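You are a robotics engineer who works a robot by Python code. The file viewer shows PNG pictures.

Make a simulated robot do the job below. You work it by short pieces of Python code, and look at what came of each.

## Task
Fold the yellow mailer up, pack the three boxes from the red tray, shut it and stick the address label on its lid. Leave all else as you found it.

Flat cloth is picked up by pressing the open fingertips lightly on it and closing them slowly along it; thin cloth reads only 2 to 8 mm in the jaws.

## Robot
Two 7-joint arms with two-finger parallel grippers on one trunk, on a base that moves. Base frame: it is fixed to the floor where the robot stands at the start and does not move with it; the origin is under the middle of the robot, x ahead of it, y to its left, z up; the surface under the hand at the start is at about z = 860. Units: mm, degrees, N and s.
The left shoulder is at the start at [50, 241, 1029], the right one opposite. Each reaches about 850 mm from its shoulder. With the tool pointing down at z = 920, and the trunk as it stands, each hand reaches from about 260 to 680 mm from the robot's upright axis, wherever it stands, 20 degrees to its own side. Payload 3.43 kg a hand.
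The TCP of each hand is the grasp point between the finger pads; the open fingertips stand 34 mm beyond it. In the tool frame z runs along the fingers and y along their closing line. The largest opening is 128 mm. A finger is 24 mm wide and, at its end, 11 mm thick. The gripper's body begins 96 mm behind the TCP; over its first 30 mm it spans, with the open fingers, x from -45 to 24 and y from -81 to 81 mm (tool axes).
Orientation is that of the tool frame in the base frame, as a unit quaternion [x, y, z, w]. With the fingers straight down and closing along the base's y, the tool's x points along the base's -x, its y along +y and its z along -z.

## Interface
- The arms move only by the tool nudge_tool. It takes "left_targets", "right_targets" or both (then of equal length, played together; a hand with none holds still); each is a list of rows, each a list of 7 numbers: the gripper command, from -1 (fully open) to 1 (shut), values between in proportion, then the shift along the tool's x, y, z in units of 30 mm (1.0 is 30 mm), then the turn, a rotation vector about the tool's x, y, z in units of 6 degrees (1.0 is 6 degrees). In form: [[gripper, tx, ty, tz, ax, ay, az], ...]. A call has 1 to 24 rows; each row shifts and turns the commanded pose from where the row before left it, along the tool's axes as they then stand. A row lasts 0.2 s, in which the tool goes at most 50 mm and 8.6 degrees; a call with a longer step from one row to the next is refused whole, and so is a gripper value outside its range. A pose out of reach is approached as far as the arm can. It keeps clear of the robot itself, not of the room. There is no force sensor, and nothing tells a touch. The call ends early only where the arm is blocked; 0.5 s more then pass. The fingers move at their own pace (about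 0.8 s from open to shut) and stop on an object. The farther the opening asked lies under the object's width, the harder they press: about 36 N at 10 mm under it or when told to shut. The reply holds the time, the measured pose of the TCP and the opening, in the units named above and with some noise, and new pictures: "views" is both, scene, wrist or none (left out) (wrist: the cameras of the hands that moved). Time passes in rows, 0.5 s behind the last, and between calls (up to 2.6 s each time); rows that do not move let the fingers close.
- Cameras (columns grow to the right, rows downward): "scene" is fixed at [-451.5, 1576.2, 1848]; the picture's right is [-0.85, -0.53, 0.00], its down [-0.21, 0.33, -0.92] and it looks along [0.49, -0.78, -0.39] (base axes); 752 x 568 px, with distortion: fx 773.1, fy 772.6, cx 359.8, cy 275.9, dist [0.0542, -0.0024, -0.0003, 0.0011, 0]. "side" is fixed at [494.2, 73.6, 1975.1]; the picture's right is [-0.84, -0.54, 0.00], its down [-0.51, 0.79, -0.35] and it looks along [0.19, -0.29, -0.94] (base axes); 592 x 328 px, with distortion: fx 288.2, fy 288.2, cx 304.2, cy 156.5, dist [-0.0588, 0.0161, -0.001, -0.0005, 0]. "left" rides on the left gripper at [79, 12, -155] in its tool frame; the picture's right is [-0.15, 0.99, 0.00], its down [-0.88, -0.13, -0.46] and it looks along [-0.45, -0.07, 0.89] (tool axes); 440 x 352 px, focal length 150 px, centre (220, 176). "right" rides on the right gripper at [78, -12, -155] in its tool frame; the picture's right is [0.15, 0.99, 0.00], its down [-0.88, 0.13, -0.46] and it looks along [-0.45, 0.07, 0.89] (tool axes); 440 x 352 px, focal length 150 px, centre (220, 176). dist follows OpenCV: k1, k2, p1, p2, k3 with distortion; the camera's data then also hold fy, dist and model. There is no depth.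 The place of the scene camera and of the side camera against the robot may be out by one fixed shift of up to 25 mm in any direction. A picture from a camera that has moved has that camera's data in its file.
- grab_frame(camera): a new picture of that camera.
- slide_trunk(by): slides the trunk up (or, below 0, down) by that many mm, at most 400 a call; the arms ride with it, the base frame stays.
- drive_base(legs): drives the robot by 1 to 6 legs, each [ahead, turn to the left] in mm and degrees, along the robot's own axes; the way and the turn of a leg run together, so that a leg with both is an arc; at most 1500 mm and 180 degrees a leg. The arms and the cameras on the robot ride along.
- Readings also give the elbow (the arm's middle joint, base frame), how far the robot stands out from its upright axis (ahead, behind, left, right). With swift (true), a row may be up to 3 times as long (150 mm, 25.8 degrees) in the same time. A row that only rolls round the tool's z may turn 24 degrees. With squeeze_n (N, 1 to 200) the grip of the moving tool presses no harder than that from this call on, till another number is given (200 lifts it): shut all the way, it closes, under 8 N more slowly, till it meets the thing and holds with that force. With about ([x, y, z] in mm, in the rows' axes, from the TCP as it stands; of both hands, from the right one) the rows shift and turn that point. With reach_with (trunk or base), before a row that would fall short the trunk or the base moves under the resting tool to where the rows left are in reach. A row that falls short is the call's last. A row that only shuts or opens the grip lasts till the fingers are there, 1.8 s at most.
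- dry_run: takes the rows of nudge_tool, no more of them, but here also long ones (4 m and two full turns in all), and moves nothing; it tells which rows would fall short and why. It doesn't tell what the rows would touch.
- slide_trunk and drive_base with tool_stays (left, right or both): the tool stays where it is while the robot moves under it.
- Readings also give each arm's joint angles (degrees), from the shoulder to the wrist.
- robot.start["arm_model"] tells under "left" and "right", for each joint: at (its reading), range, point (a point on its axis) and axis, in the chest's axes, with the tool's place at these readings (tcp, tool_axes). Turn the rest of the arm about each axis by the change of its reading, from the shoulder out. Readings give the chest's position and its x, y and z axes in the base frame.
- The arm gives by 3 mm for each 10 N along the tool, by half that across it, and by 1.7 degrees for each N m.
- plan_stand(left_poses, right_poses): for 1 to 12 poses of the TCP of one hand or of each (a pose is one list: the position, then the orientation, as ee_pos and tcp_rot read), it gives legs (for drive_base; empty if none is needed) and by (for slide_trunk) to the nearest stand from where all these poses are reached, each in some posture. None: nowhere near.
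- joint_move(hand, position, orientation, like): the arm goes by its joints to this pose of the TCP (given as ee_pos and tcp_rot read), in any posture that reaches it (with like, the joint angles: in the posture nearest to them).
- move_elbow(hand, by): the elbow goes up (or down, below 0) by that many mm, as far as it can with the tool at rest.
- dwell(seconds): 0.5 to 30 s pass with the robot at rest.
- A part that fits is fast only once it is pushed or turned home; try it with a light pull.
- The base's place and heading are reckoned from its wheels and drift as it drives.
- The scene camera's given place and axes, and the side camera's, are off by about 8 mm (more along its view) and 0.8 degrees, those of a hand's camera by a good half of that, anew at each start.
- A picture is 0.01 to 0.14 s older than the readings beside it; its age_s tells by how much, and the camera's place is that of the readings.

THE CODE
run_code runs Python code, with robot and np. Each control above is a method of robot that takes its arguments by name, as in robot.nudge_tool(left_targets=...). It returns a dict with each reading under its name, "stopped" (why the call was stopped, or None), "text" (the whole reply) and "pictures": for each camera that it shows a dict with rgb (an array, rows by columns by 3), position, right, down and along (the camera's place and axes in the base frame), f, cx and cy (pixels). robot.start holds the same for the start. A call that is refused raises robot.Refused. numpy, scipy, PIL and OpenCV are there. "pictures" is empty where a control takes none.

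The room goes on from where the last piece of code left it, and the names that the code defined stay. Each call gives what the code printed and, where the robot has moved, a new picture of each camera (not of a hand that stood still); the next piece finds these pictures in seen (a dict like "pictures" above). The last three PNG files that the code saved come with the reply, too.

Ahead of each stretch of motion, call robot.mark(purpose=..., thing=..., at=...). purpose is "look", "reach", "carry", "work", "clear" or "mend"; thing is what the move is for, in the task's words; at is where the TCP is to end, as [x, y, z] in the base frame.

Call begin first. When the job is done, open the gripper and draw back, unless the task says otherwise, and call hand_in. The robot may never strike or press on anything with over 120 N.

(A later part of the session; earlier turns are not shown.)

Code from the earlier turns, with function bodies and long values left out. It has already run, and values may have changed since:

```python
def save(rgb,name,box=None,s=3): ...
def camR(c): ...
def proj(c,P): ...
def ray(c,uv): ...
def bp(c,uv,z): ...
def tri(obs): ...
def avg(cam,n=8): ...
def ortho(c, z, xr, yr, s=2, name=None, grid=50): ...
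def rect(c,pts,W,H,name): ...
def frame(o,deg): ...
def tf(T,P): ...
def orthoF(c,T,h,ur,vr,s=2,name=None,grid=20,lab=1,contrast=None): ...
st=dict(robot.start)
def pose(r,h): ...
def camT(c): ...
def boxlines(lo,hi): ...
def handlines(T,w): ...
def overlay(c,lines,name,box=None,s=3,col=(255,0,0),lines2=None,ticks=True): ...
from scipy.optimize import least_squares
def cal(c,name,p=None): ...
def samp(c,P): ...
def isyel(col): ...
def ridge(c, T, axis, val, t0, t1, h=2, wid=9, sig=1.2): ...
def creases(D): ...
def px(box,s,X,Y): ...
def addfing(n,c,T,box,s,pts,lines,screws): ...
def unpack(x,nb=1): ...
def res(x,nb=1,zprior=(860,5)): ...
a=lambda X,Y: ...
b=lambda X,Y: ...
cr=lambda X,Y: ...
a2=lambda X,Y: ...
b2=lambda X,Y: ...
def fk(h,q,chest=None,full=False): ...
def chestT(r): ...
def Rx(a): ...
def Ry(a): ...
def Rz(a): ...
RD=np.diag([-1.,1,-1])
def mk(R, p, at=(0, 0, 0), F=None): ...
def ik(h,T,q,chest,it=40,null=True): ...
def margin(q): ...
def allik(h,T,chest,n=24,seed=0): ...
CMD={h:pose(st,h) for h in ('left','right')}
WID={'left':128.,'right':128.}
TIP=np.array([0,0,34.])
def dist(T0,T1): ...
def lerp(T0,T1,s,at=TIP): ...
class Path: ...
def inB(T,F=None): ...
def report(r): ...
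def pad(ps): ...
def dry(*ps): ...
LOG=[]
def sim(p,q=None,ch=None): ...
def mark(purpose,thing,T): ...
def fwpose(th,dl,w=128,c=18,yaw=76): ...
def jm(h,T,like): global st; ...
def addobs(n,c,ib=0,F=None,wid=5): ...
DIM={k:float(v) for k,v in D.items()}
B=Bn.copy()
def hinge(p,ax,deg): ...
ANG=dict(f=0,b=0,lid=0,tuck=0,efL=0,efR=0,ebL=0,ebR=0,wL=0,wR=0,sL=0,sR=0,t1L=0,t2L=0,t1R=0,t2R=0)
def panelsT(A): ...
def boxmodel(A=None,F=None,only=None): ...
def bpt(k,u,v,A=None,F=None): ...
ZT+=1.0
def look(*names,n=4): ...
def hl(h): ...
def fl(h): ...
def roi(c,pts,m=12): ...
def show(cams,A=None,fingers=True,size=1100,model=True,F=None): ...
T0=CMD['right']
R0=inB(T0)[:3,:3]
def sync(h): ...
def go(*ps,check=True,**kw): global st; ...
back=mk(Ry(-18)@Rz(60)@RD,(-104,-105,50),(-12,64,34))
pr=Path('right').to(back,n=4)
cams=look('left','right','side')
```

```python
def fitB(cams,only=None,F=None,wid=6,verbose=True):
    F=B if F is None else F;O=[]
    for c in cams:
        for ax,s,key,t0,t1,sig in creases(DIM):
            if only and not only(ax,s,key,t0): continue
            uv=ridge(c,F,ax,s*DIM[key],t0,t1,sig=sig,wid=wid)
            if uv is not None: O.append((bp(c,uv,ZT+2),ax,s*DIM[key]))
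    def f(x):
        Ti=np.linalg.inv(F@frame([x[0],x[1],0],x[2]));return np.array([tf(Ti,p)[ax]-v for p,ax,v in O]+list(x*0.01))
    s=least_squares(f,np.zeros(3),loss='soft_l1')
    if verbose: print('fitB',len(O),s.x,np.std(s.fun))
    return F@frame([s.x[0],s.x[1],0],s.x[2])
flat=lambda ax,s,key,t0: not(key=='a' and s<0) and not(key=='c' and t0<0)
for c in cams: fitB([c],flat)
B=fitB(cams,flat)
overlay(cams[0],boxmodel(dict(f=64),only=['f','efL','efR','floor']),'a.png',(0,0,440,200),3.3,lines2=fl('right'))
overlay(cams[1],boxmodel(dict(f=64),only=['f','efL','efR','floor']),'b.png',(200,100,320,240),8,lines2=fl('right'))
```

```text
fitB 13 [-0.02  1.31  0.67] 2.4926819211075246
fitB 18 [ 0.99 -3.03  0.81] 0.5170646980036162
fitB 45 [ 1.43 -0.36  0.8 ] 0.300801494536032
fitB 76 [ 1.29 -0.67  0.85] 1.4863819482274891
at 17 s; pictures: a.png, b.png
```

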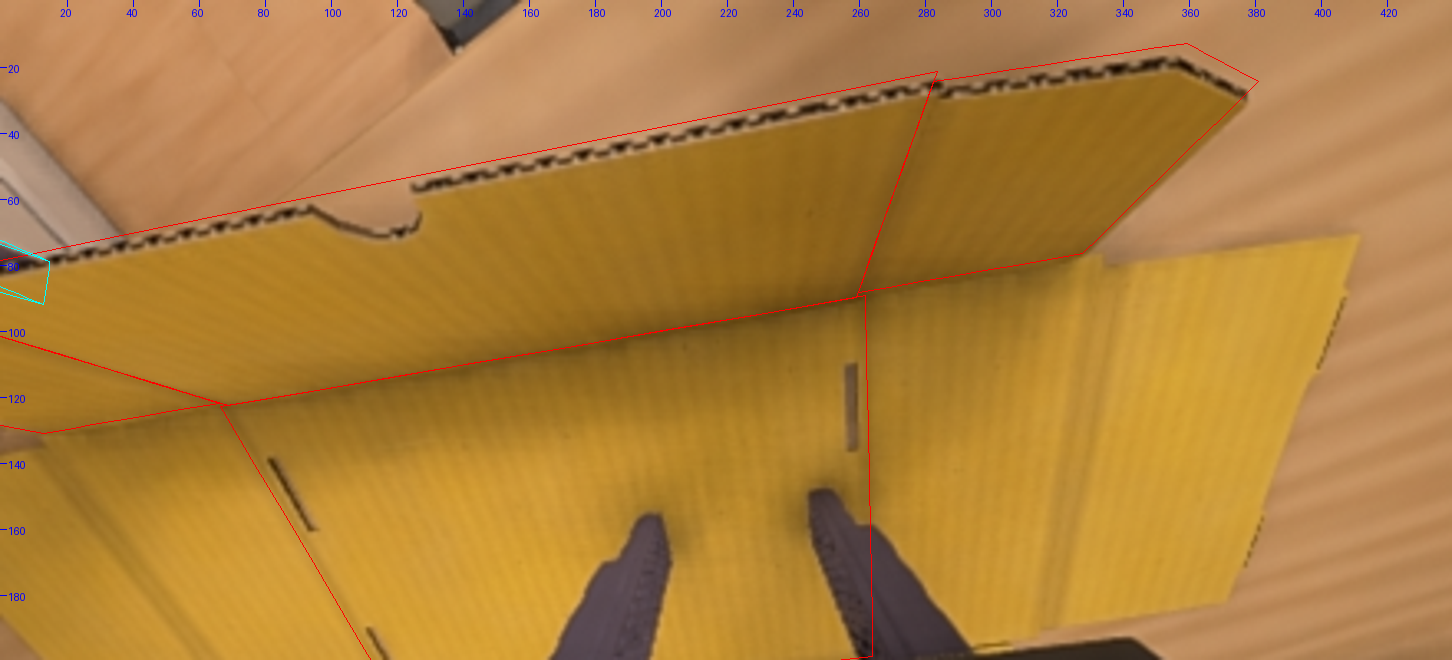

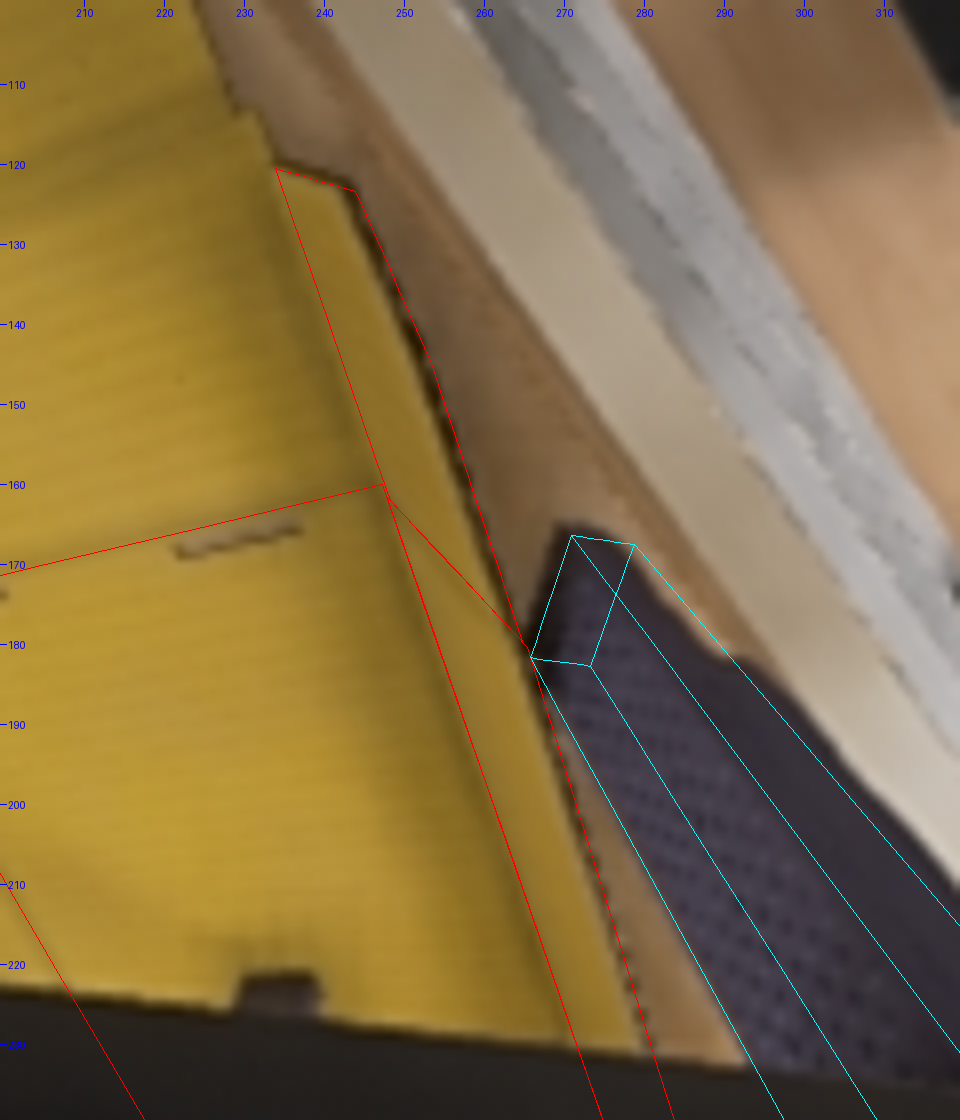

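```python
H0=1.0
def fw2(th,r=58,v=-100,tau=18,yaw=60):
    t=np.radians(th);tip=np.array([-76-r*np.cos(t),1.0+r*np.sin(t)])-1.5*np.array([np.sin(t),np.cos(t)])
    return mk(Ry(-tau)@Rz(yaw)@RD,(tip[0],v,tip[1]),(-12,64,34))
pr=Path('right')
for th in (80,95,110,122,132,139): pr.to(fw2(th))
mark('work','yellow mailer front wall',pr.last()[0])
r=go(pr)
cams=look('left','right')
overlay(cams[0],boxmodel(dict(f=139),only=['f','efL','efR','floor']),'a.png',(0,50,440,250),3.3,lines2=fl('right'))
overlay(cams[1],boxmodel(dict(f=139),only=['f','efL','efR','floor']),'b.png',(150,60,350,240),5,lines2=fl('right'))
```

```text
6 rows: every row is in reach
t 18.3 stopped None chest [-1.6, -0.8, 1028.7] [-2.7, -3.0, 0.2]
left tipB [ 1.4 63.6  3.4] err(B) [ 1.3 -2.   9.4] rot [ 0.1 -0.6 -0.6] w 59.7 q [102, -6, -88, 61, 100, -96, 49]
right tipB [  13.5 -144.    58.1] err(B) [-0.  -1.7  2.7] rot [-0.5  0.1 -0.4] w 127.9 q [117, 61, -92, 121, -85, 98, -164]
at 19 s; pictures: scene, right, side, a.png, b.png
```

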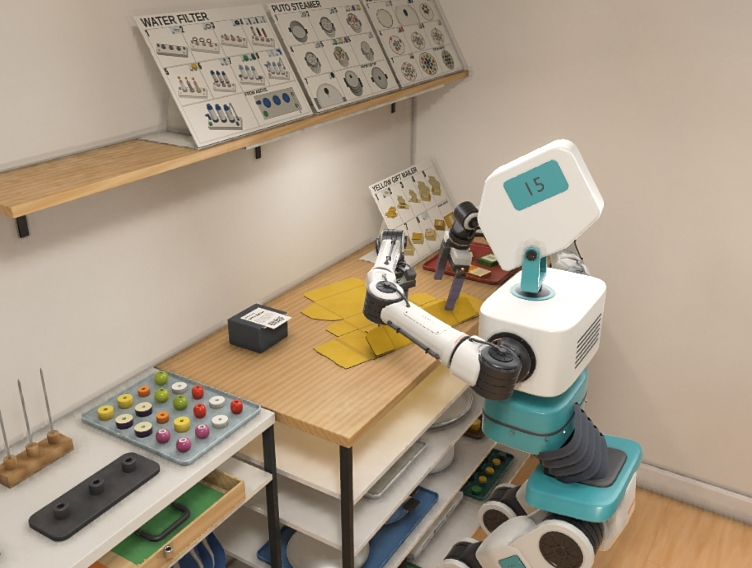

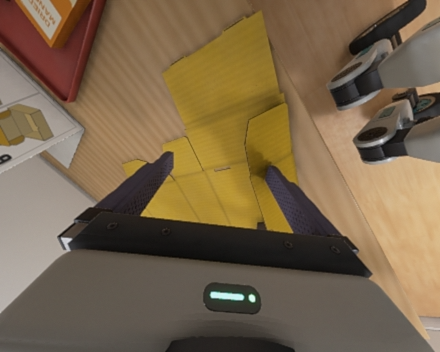

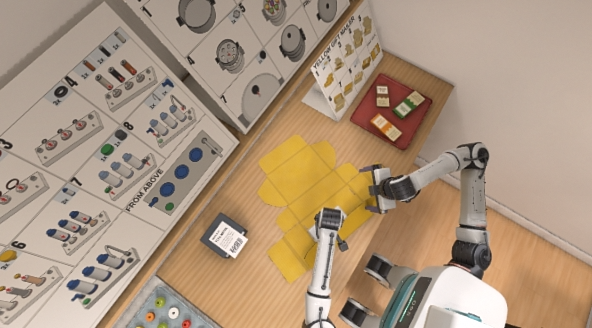

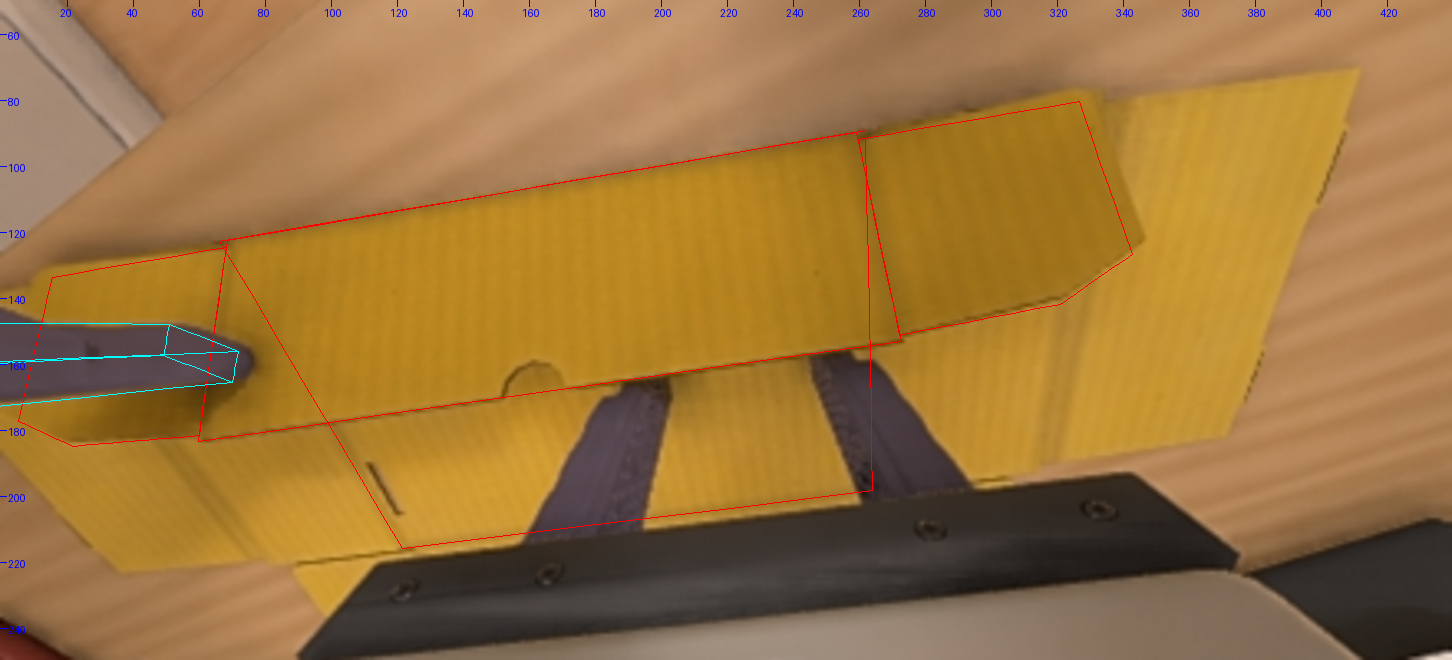

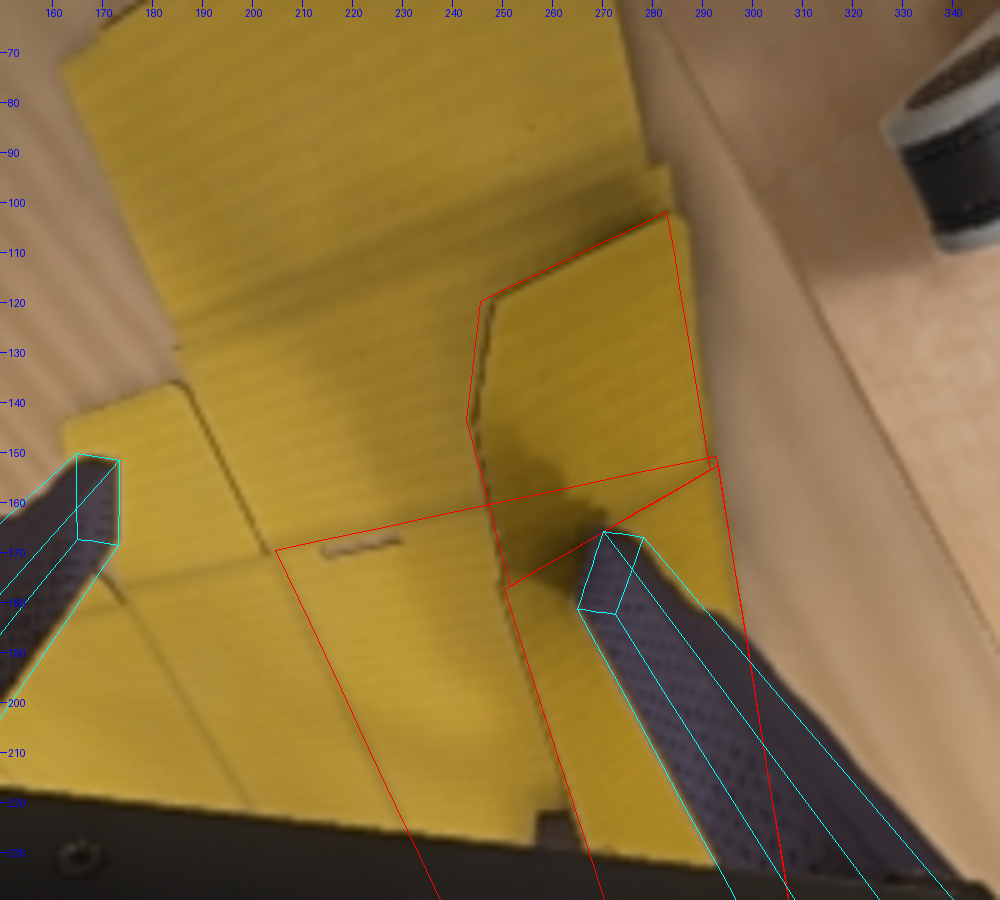

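```python
RS=Rz(-90)@RD     # closed-finger pusher, camera toward the left
pr=Path('right')
for th in (125,108,90): pr.to(fw2(th))
pr.to(mk(Ry(-14)@Rz(54)@RD,(-90,-104,80),(-12,64,34)),n=1)
pr.to(mk(Ry(-10)@Rz(47)@RD,(-85,-112,102),(-12,64,34)),n=1)
mid=mk(Rz(-35)@RD,(105,-195,80),TIP)
pr.via([mk(Ry(-5)@Rz(15)@RD,(10,-175,112),TIP),mid],w=0,a=8)
sim(pr);print([np.round(tf(inB(T),[0,w/2,34])).tolist() for T,w in pr.P])
mark('reach','yellow mailer lid',mid)
r=go(pr)
cams=look('left','right','side')
show(cams,dict(f=90),False)
```

```text
[(10, 0), (12, 0), (15, 0), (12, 0), (8, 0), (9, 0), (9, 0), (9, 0), (10, 0), (11, 0), (11, 0), (12, 0), (13, 0), (13, 0), (14, 0), (14, 0)] [ 125.   50. -112.   77.  -70.  101. -102.]
[[-50.0, -110.0, 48.0], [-65.0, -110.0, 55.0], [-83.0, -110.0, 57.0], [-97.0, -114.0, 78.0], [-93.0, -121.0, 101.0], [-70.0, -122.0, 104.0], [-48.0, -125.0, 106.0], [-26.0, -130.0, 108.0], [-6.0, -136.0, 108.0], [14.0, -143.0, 106.0], [33.0, -151.0, 103.0], [50.0, -160.0, 99.0], [66.0, -169.0, 94.0], [81.0, -178.0, 90.0], [93.0, -187.0, 85.0], [105.0, -195.0, 80.0]]
16 rows: every row is in reach
t 22.3 stopped None chest [-1.1, -1.1, 1029.0] [-2.7, -3.0, 0.2]
left tipB [ 1.4 63.6  3.3] err(B) [ 1.4 -1.9  9.3] rot [ 0.2 -0.5 -0.6] w 59.6 q [102, -6, -88, 61, 100, -96, 49]
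right tipB [ 105.7 -195.    80. ] err(B) [0.7 0.3 0. ] rot [ 0.4 -0.3  0.3] w 0.0 q [117, 51, -98, 78, -76, 106, -100]
at 22 s; pictures: scene, right, side, a.png, b.png, c.png
```

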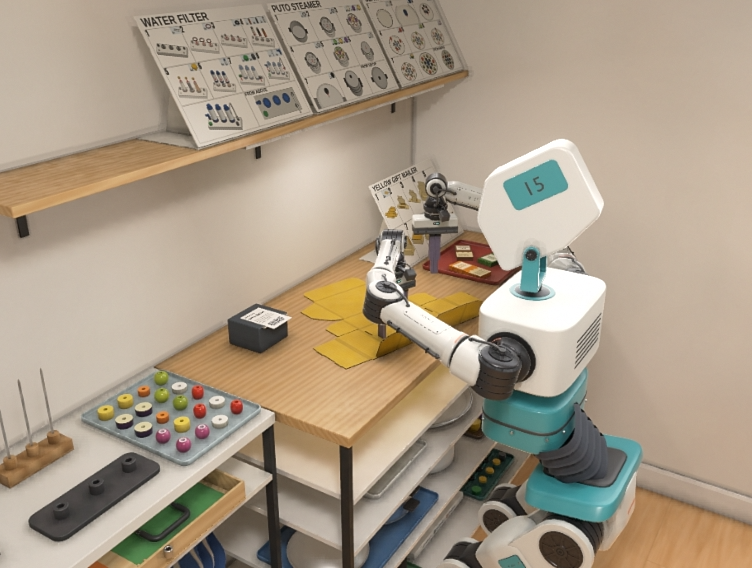

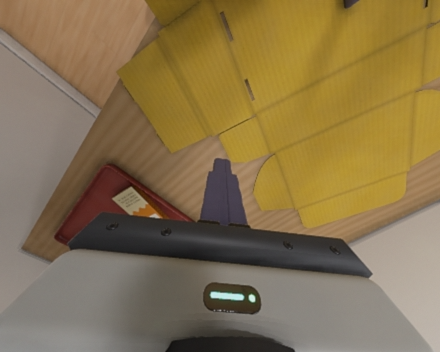

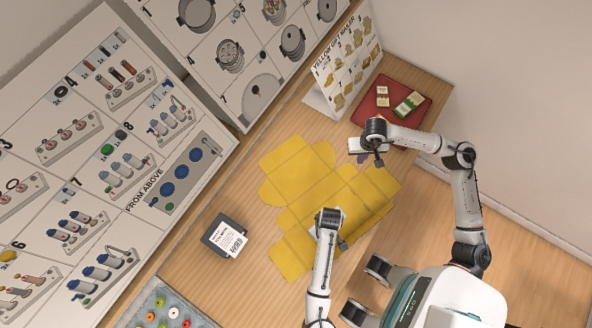

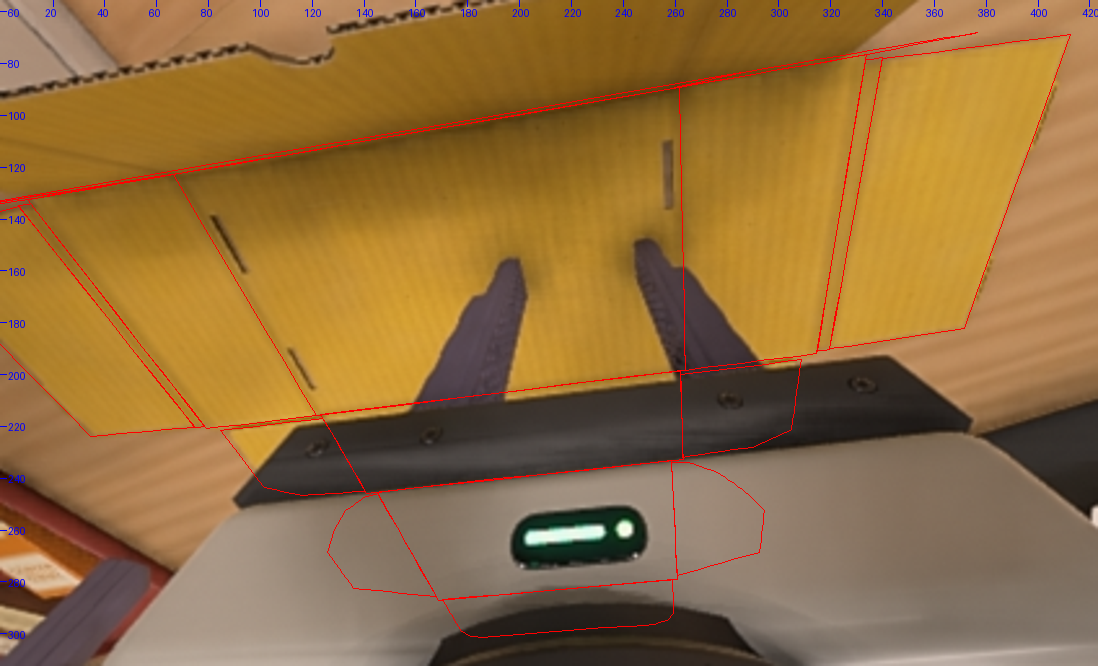

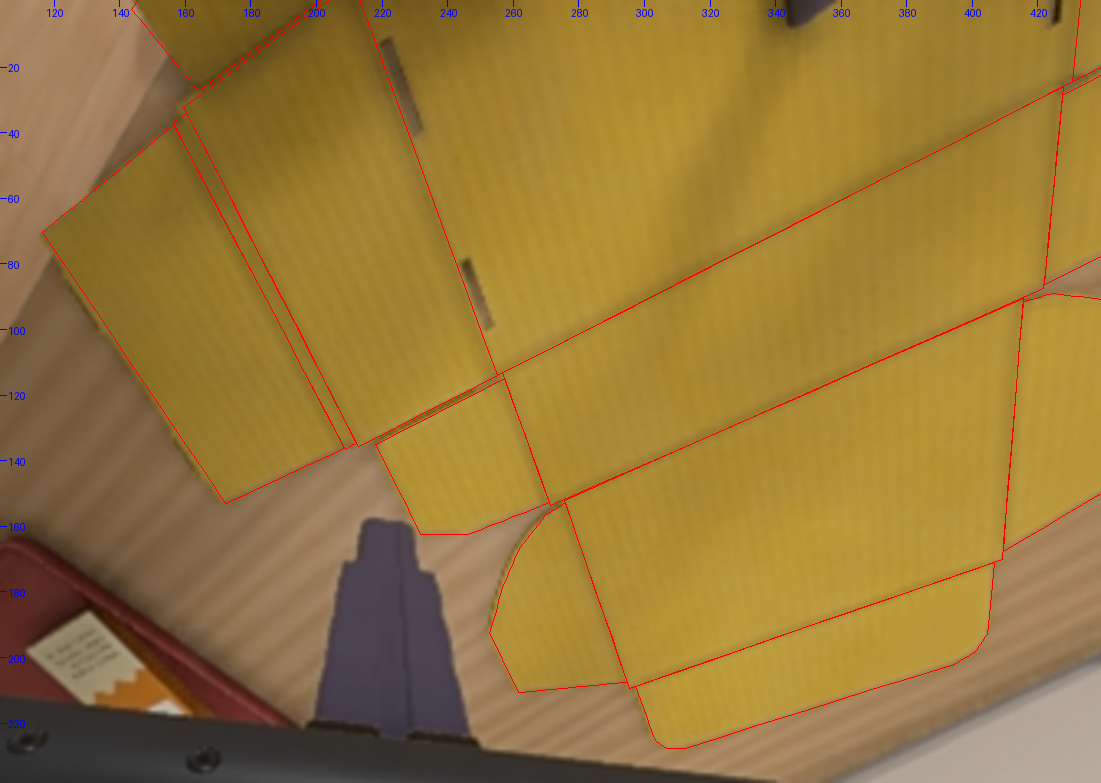

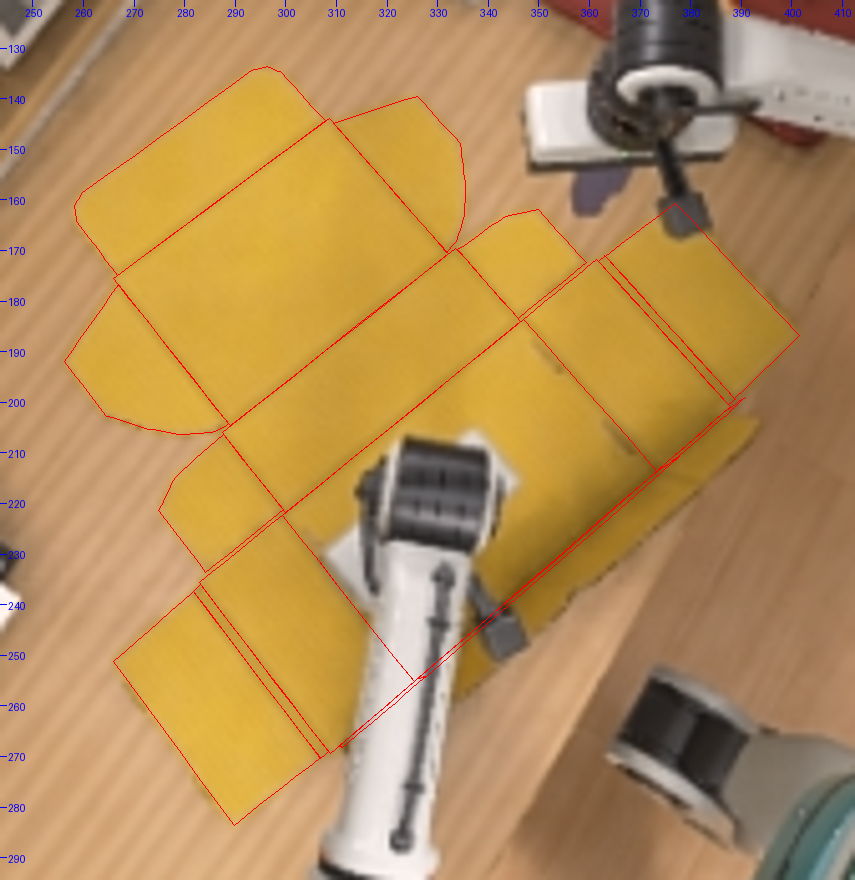

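```python
def wallangle(c,uv,sgn=-1,r=77):
    # angle of front/back wall whose top edge passes through pixel uv
    d=B[:3,:3].T@ray(c,uv);p=tf(np.linalg.inv(B),c['position'])
    ts=np.arange(20,1500,0.1);P=p+ts[:,None]*d;rr=np.hypot(P[:,0]-sgn*76,P[:,2]-1)
    i=np.where(np.diff(np.sign(rr-r)))[0]
    return [(round(float(np.degrees(np.arctan2(P[k,2]-1,sgn*P[k,0]-76))),1),round(float(P[k,1]))) for k in i[:1]]
overlay(cams[0],boxmodel(dict(f=70),only=['f','efL','efR','floor']),'a.png',(0,0,440,200),3.3)
c=cams[0]
for u in (50,150,200,250):
    col=c['rgb'][20:110,u-3:u+4].astype(float).mean((1,2));v=20+np.argmin(col);print(u,v,wallangle(c,(u,v)))
print('earlier',wallangle(c,px((0,0),3.3,660,143)))
```

```text
50 83 [(71.1, -43)]
150 109 [(90.9, 21)]
200 101 [(91.2, 58)]
250 43 [(70.6, 95)]
earlier [(66.2, 64)]
at 22 s; pictures: a.png
```

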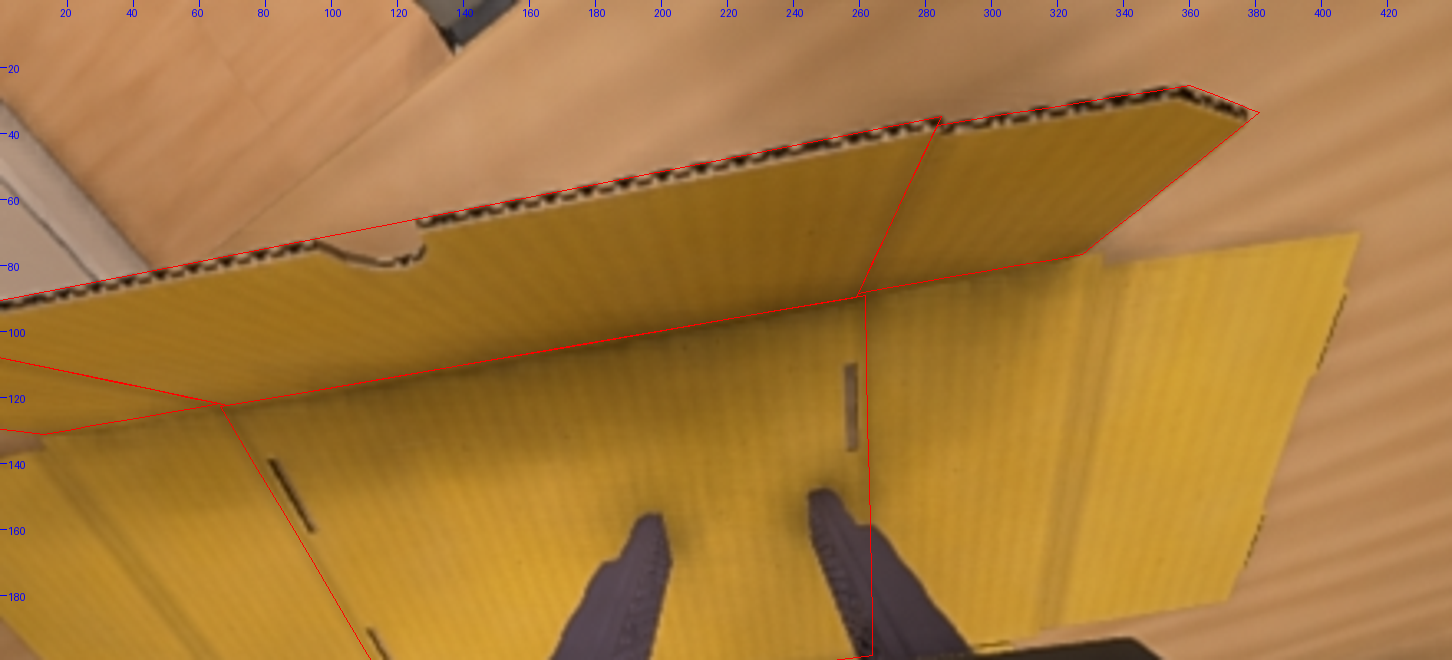

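```python
ANG['f']=71
def zx(z,x):
    z=np.array(z,float);z/=np.linalg.norm(z);x=np.array(x,float);x=x-z*(x@z);x/=np.linalg.norm(x);return np.array([x,np.cross(z,x),z]).T
def tipcorners(w,which=0):
    ys={0:(-w/2-11,w/2+11),1:(w/2,w/2+11),-1:(-w/2,-w/2-11)}[which]
    return np.array([(x,y,34.) for x in(-12,12) for y in ys])
def push(k,u,v,A,R,w=0,which=0,gap=0,soft=2.5):
    Tp=panelsT({**ANG,**A})[k];n=Tp[:3,2];p=tf(Tp,[u,v,H0-1.2-gap])
    Cn=tipcorners(w,which);d=Cn@R.T@n;wt=np.exp((d-d.max())/soft);at=wt@Cn/wt.sum()
    return mk(R,p-n*(d.max()-at@R.T@n),at)
def winglift(U=238):
    e=-178
    K=[(e+3,3,0),(e+3.5,9,4),(e+5,15,11),(e+7,20,19),(e+10,24,27)]
    return [mk(Rx(t)@RS,(U,v,h),(12,0,34)) for v,h,t in K]
def lidrise():
    out=[mk(Rx(t)@RS,(U,v,h),(12,0,34)) for U,v,h,t in ((238,-162,28,35),(238,-154,33,43),(237,-146,41,51),(234,-140,53,58))]
    for th,r,v,el,yw in ((30,160,-134,27,0),(42,156,-126,23,0),(55,150,-115,21,4),(68,140,-102,21,8),(80,122,-95,21,12),(92,98,-95,22,15),(104,74,-95,23,15),(116,66,-95,24,12),(128,64,-95,25,8),(139,64,-95,26,4)):
        e_,y_=np.radians([el,yw]);R=zx((-np.sin(y_)*np.cos(e_),np.cos(y_)*np.cos(e_),-np.sin(e_)),(0,0,1))
        out.append(push('b',76+r,v,dict(b=th),R))
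    return out
for bx,tz in ((55,1029),(55,1090),(70,1029)):
    ch=frame([bx-1.5,-1,tz],0.2)
    T0=CMD['right'].copy();T0[0,3]+=bx;T0[2,3]+=tz-1029
    p=Path('right',T0,0).to(mk(RS,(238,-184,20),(12,0,34))).to(mk(RS,(238,-183,-2),(12,0,34)))
    for T in winglift()+lidrise(): p.to(T,n=1)
    sim(p,ch=ch)
    def leanhold(a,u=-12,v=65,F=27):
        t=np.radians(a);T=mk(Ry(-a)@RD,(u,v,3.0),(12,0,34))
        T[:3,3]+=T[:3,:3]@np.array([0.18*F*np.sin(t),0,0.33*F*np.cos(t)]);return T
    p=Path('left').to(leanhold(35));sim(p,ch=ch)
```

```text
[(11, 0), (12, 0), (14, 0), (15, 0), (16, 0), (17, 0), (18, 0), (19, 0), (21, 0), (21, 0), (21, 0), (22, 0), (24, 0), (26, 0), (27, 0), (29, 0), (30, 0), (31, 0), (31, 0), (35, 0), (34, 0), (34, 0), (34, 0), (35, 0), (38, 0), (43, 0), (41, 0), (35, 0)] [ 83.  90. -82. 109. -30.  61. -73.]
[(24, 0), (26, 0), (28, 0), (29, 0), (30, 0), (29, 0)] [112.   7. -97. 115.  72. -78.  95.]
[(12, 0), (14, 0), (16, 0), (18, 0), (20, 0), (22, 0), (23, 0), (25, 0), (27, 0), (26, 0), (27, 0), (29, 0), (30, 0), (32, 0), (33, 0), (34, 0), (34, 0), (34, 0), (34, 0), (38, 0), (37, 0), (37, 0), (37, 0), (38, 0), (41, 0), (46, 0), (42, 0), (36, 0)] [ 70.  89. -80. 108. -28.  56. -84.]
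[(24, 0), (26, 0), (28, 0), (29, 0), (29, 0), (28, 0)] [ 103.    6. -102.  116.   62.  -78.   99.]
[(11, 0), (12, 0), (14, 0), (15, 0), (16, 0), (17, 0), (18, 0), (19, 0), (21, 0), (21, 0), (21, 0), (23, 0), (25, 0), (27, 0), (28, 0), (30, 0), (32, 0), (32, 0), (33, 0), (36, 0), (35, 0), (35, 0), (35, 0), (35, 0), (38, 0), (43, 0), (38, 0), (32, 0)] [ 84.  93. -84. 112. -30.  61. -74.]
[(25, 0), (27, 0), (28, 0), (29, 0), (30, 0), (26, 0)] [112.   6. -96. 118.  73. -79.  98.]
at 22 s; pictures: none, as the robot has not moved
```

```python
hovw=mk(RS,(238,-186,22),(12,0,34))
mark('reach','yellow mailer lid wing',hovw)
st_before=st
r=robot.drive_base(legs=[[55,0]],tool_stays='left');st=r;print(r['text'])
sync('right');report(r)
```

```text
clock: 25.1
left_ee_pos: [482.8, -78.0, 897.7]
left_tcp_rot: [0.157, 0.988, -0.002, 0.004]
left_gripper_width: 59.7
left_joint angles: [102.3, -3.2, -87.0, 69.7, 100.5, -96.1, 55.7]
left_elbow: [377.6, 204.4, 1096.7]
right_ee_pos: [531.1, -358.5, 975.0]
right_tcp_rot: [0.446, 0.895, -0.002, 0.003]
right_gripper_width: 0.0
right_joint angles: [117.0, 51.1, -98.3, 77.7, -76.6, 106.2, -99.7]
right_elbow: [267.6, -469.0, 1122.4]
trunk travel left (down, up): [-201.0, 200.0]
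robot x, y, heading: [33.8, 1.8, 0.1]
stands out: [569.0, 280.0, 294.0, 532.0]
chest position: [28.4, -0.6, 1028.9]
chest axes: [[1.0, 0.0, 0.0], [0.0, 1.0, 0.0], [0.0, 0.0, 1.0]]
stopped in leg 1: the robot was blocked (the scanner: something stands in the base's way); the commanded pose is now the measured one
t 25.1 stopped stopped in leg 1: the robot was blocked (the scanner: something stands in the base's way); the commanded pose is now the measured one chest [28.4, -0.6, 1028.9] [33.8, 1.8, 0.1]
left tipB [ 1.4 64.3  4. ] err(B) [ 1.4 -1.3 10. ] rot [ 0.2 -0.5 -0.6] w 59.7 q [102, -3, -87, 70, 100, -96, 56]
right tipB [ 133.1 -188.1   81.3] err(B) [0. 0. 0.] rot [0. 0. 0.] w 0.0 q [117, 51, -98, 78, -77, 106, -100]
at 25 s; pictures: scene, right, side
```

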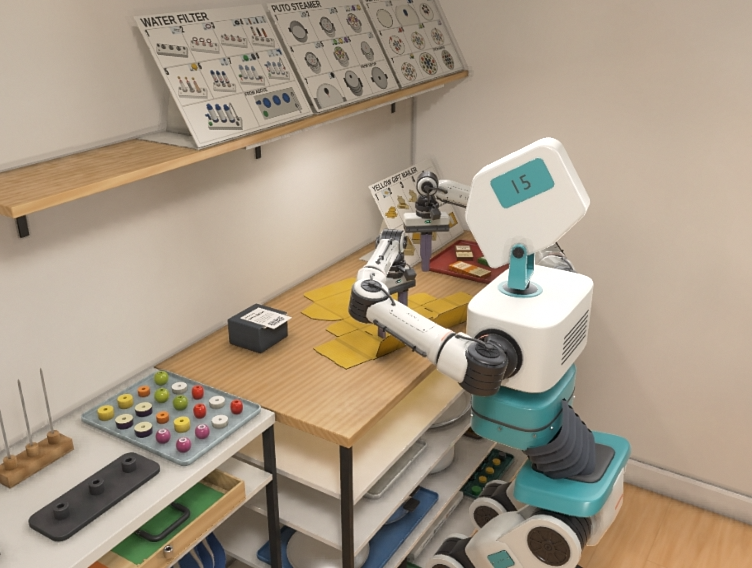

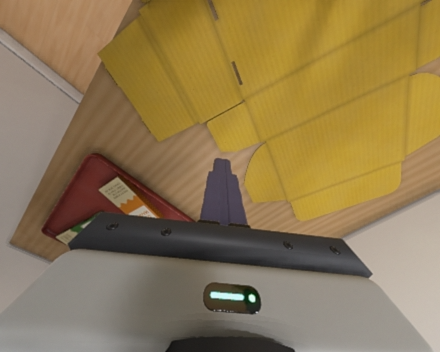

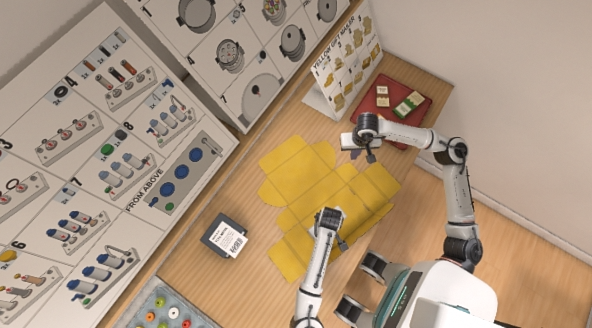

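```python
sync('left')
cams=look('left','right','side')
for c in cams[1:]: fitB([c],flat)
c=cams[0]
for u in (50,250):
    col=c['rgb'][20:95,u-3:u+4].astype(float).mean((1,2));v=20+np.argmin(col);print(u,v,wallangle(c,(u,v)))
pr=Path('right').via([mk(Rz(-70)@RD,(215,-197,55),TIP),hovw],a=8)
Tl=CMD['left'].copy();Tl[2,3]-=8
pl=Path('left').to(Tl,n=3)
r=go(pl,pr)
cams=look('right','side',n=8)
for c in cams: fitB([c],flat)
c=cams[0]
overlay(c,boxmodel(),'a.png',(140,90,300,220),8,lines2=fl('right'))
orthoF(c,B,2,(150,330),(-230,-80),6,'b.png',grid=10)
```

```text
fitB 42 [-2.03 -2.96  0.29] 0.5068971528273599
fitB 47 [0.34 0.51 0.1 ] 0.3093358040592204
50 82 [(71.4, -44)]
250 43 [(71.6, 95)]
7 rows: every row is in reach
t 26.8 stopped None chest [27.2, -0.2, 1029.6] [33.8, 1.8, 0.1]
left tipB [ 1.4 64.3  3.7] err(B) [0.  0.  7.7] rot [-0.1  0.   0. ] w 59.7 q [102, -3, -87, 69, 100, -96, 56]
right tipB [ 236.4 -198.6   22.9] err(B) [-1.3 -0.5  0.9] rot [ 0.5 -0.2  0.3] w 0.0 q [106, 35, -101, 40, -80, 100, -67]
fitB 19 [-0.47 -2.09  0.18] 0.6215256497787296
fitB 48 [0.36 0.47 0.11] 0.3120544018783238
at 27 s; pictures: scene, right, side, a.png, b.png
```

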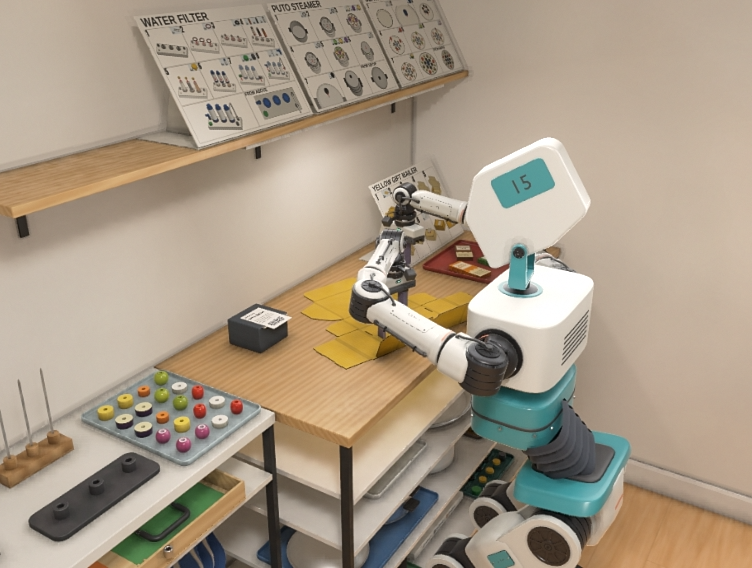

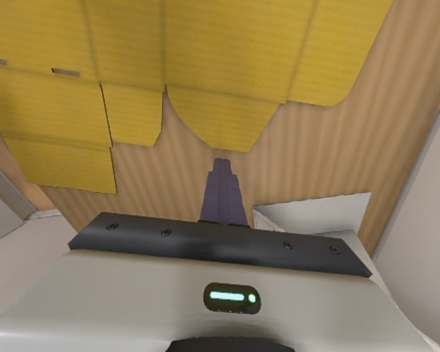

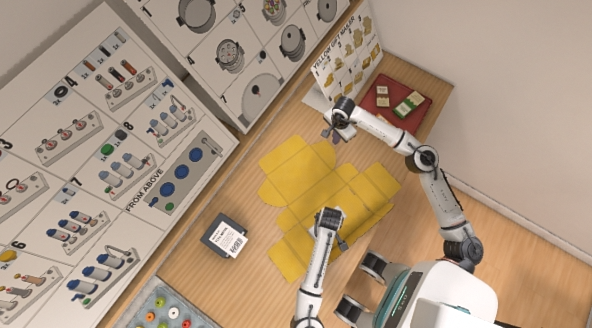

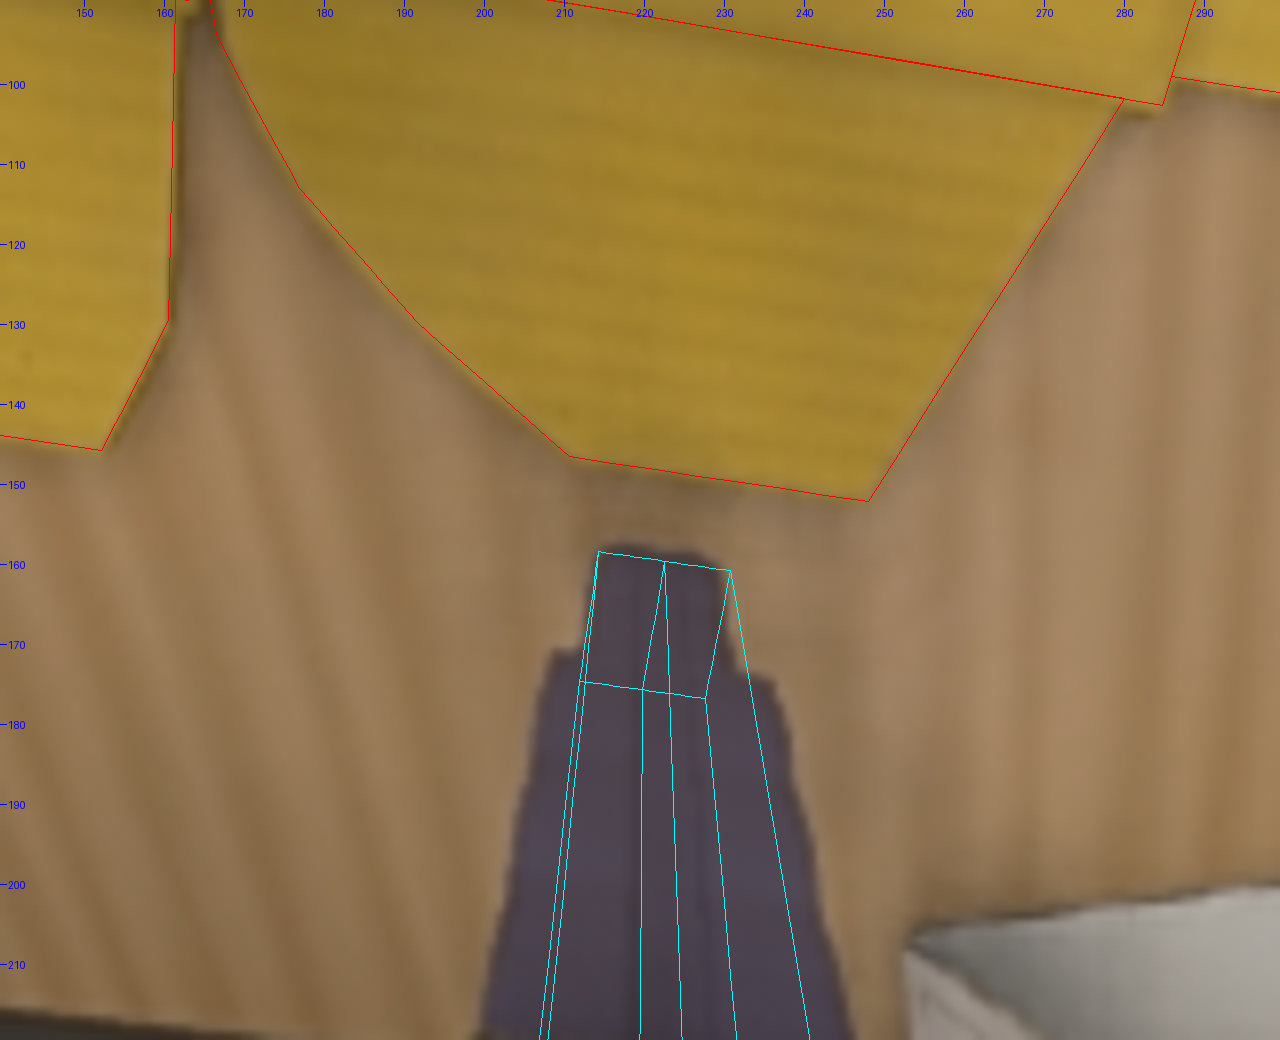

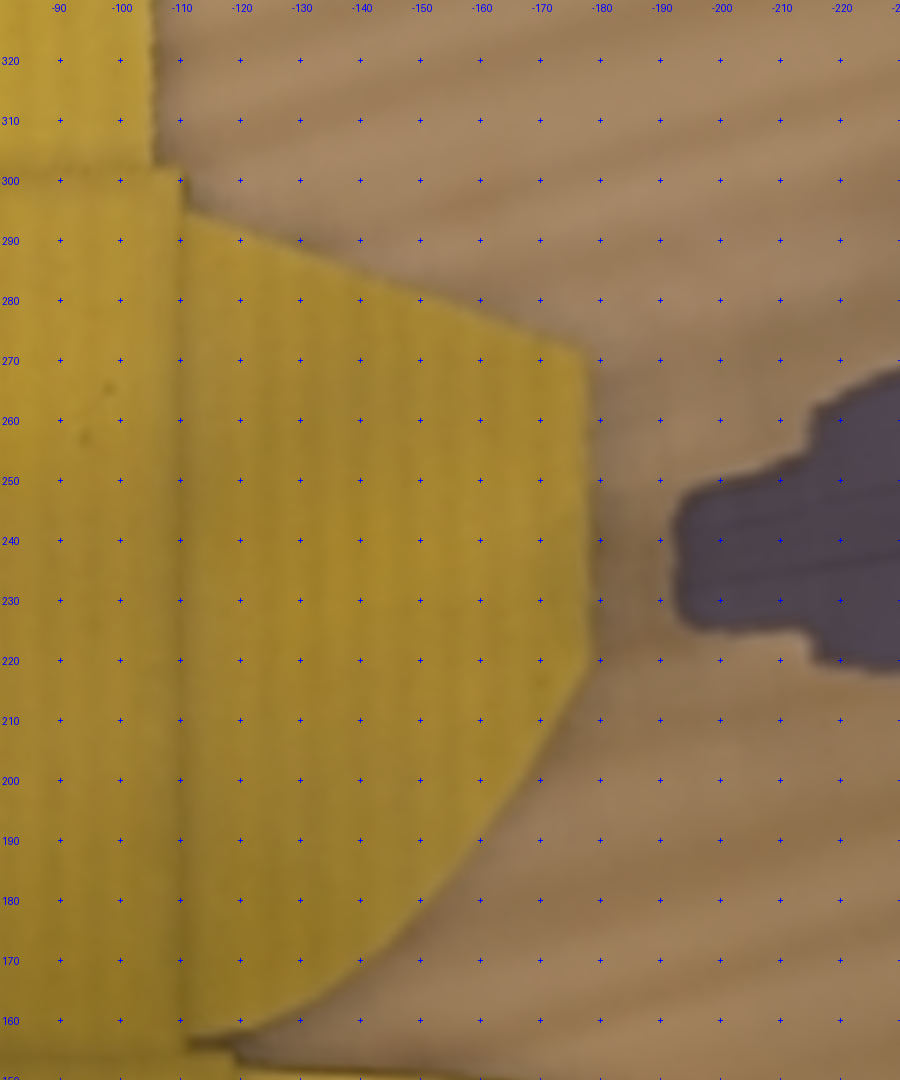

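```python
pr=Path('right').to(mk(RS,(239,-182.5,5),(12,0,34)),n=2).to(mk(RS,(239,-182,-2.0),(12,0,34)),n=2).to(mk(RS,(239,-175.5,-1.5),(12,0,34)),n=2).wait(1)
for T in winglift(239): pr.to(T,n=1 if T is not None else 2)
mark('work','yellow mailer lid',pr.last()[0])
r=go(pr)
cams=look('right','side','scene')
show(cams,dict(wR=20),True)
```

```text
12 rows: every row is in reach
t 30.4 stopped None chest [27.3, -0.2, 1029.6] [33.8, 1.8, 0.1]
left tipB [ 1.7 64.6  3.7] err(B) [0.4 0.2 7.7] rot [-0.2  0.  -0.2] w 59.7 q [102, -3, -87, 69, 100, -96, 56]
right tipB [ 236.8 -177.9   17.3] err(B) [-2.2  0.9 -1.2] rot [-0.1 -0.3  0.2] w 0.0 q [99, 46, -89, 41, -65, 93, -74]
at 30 s; pictures: scene, right, side, a.png, b.png, c.png
```

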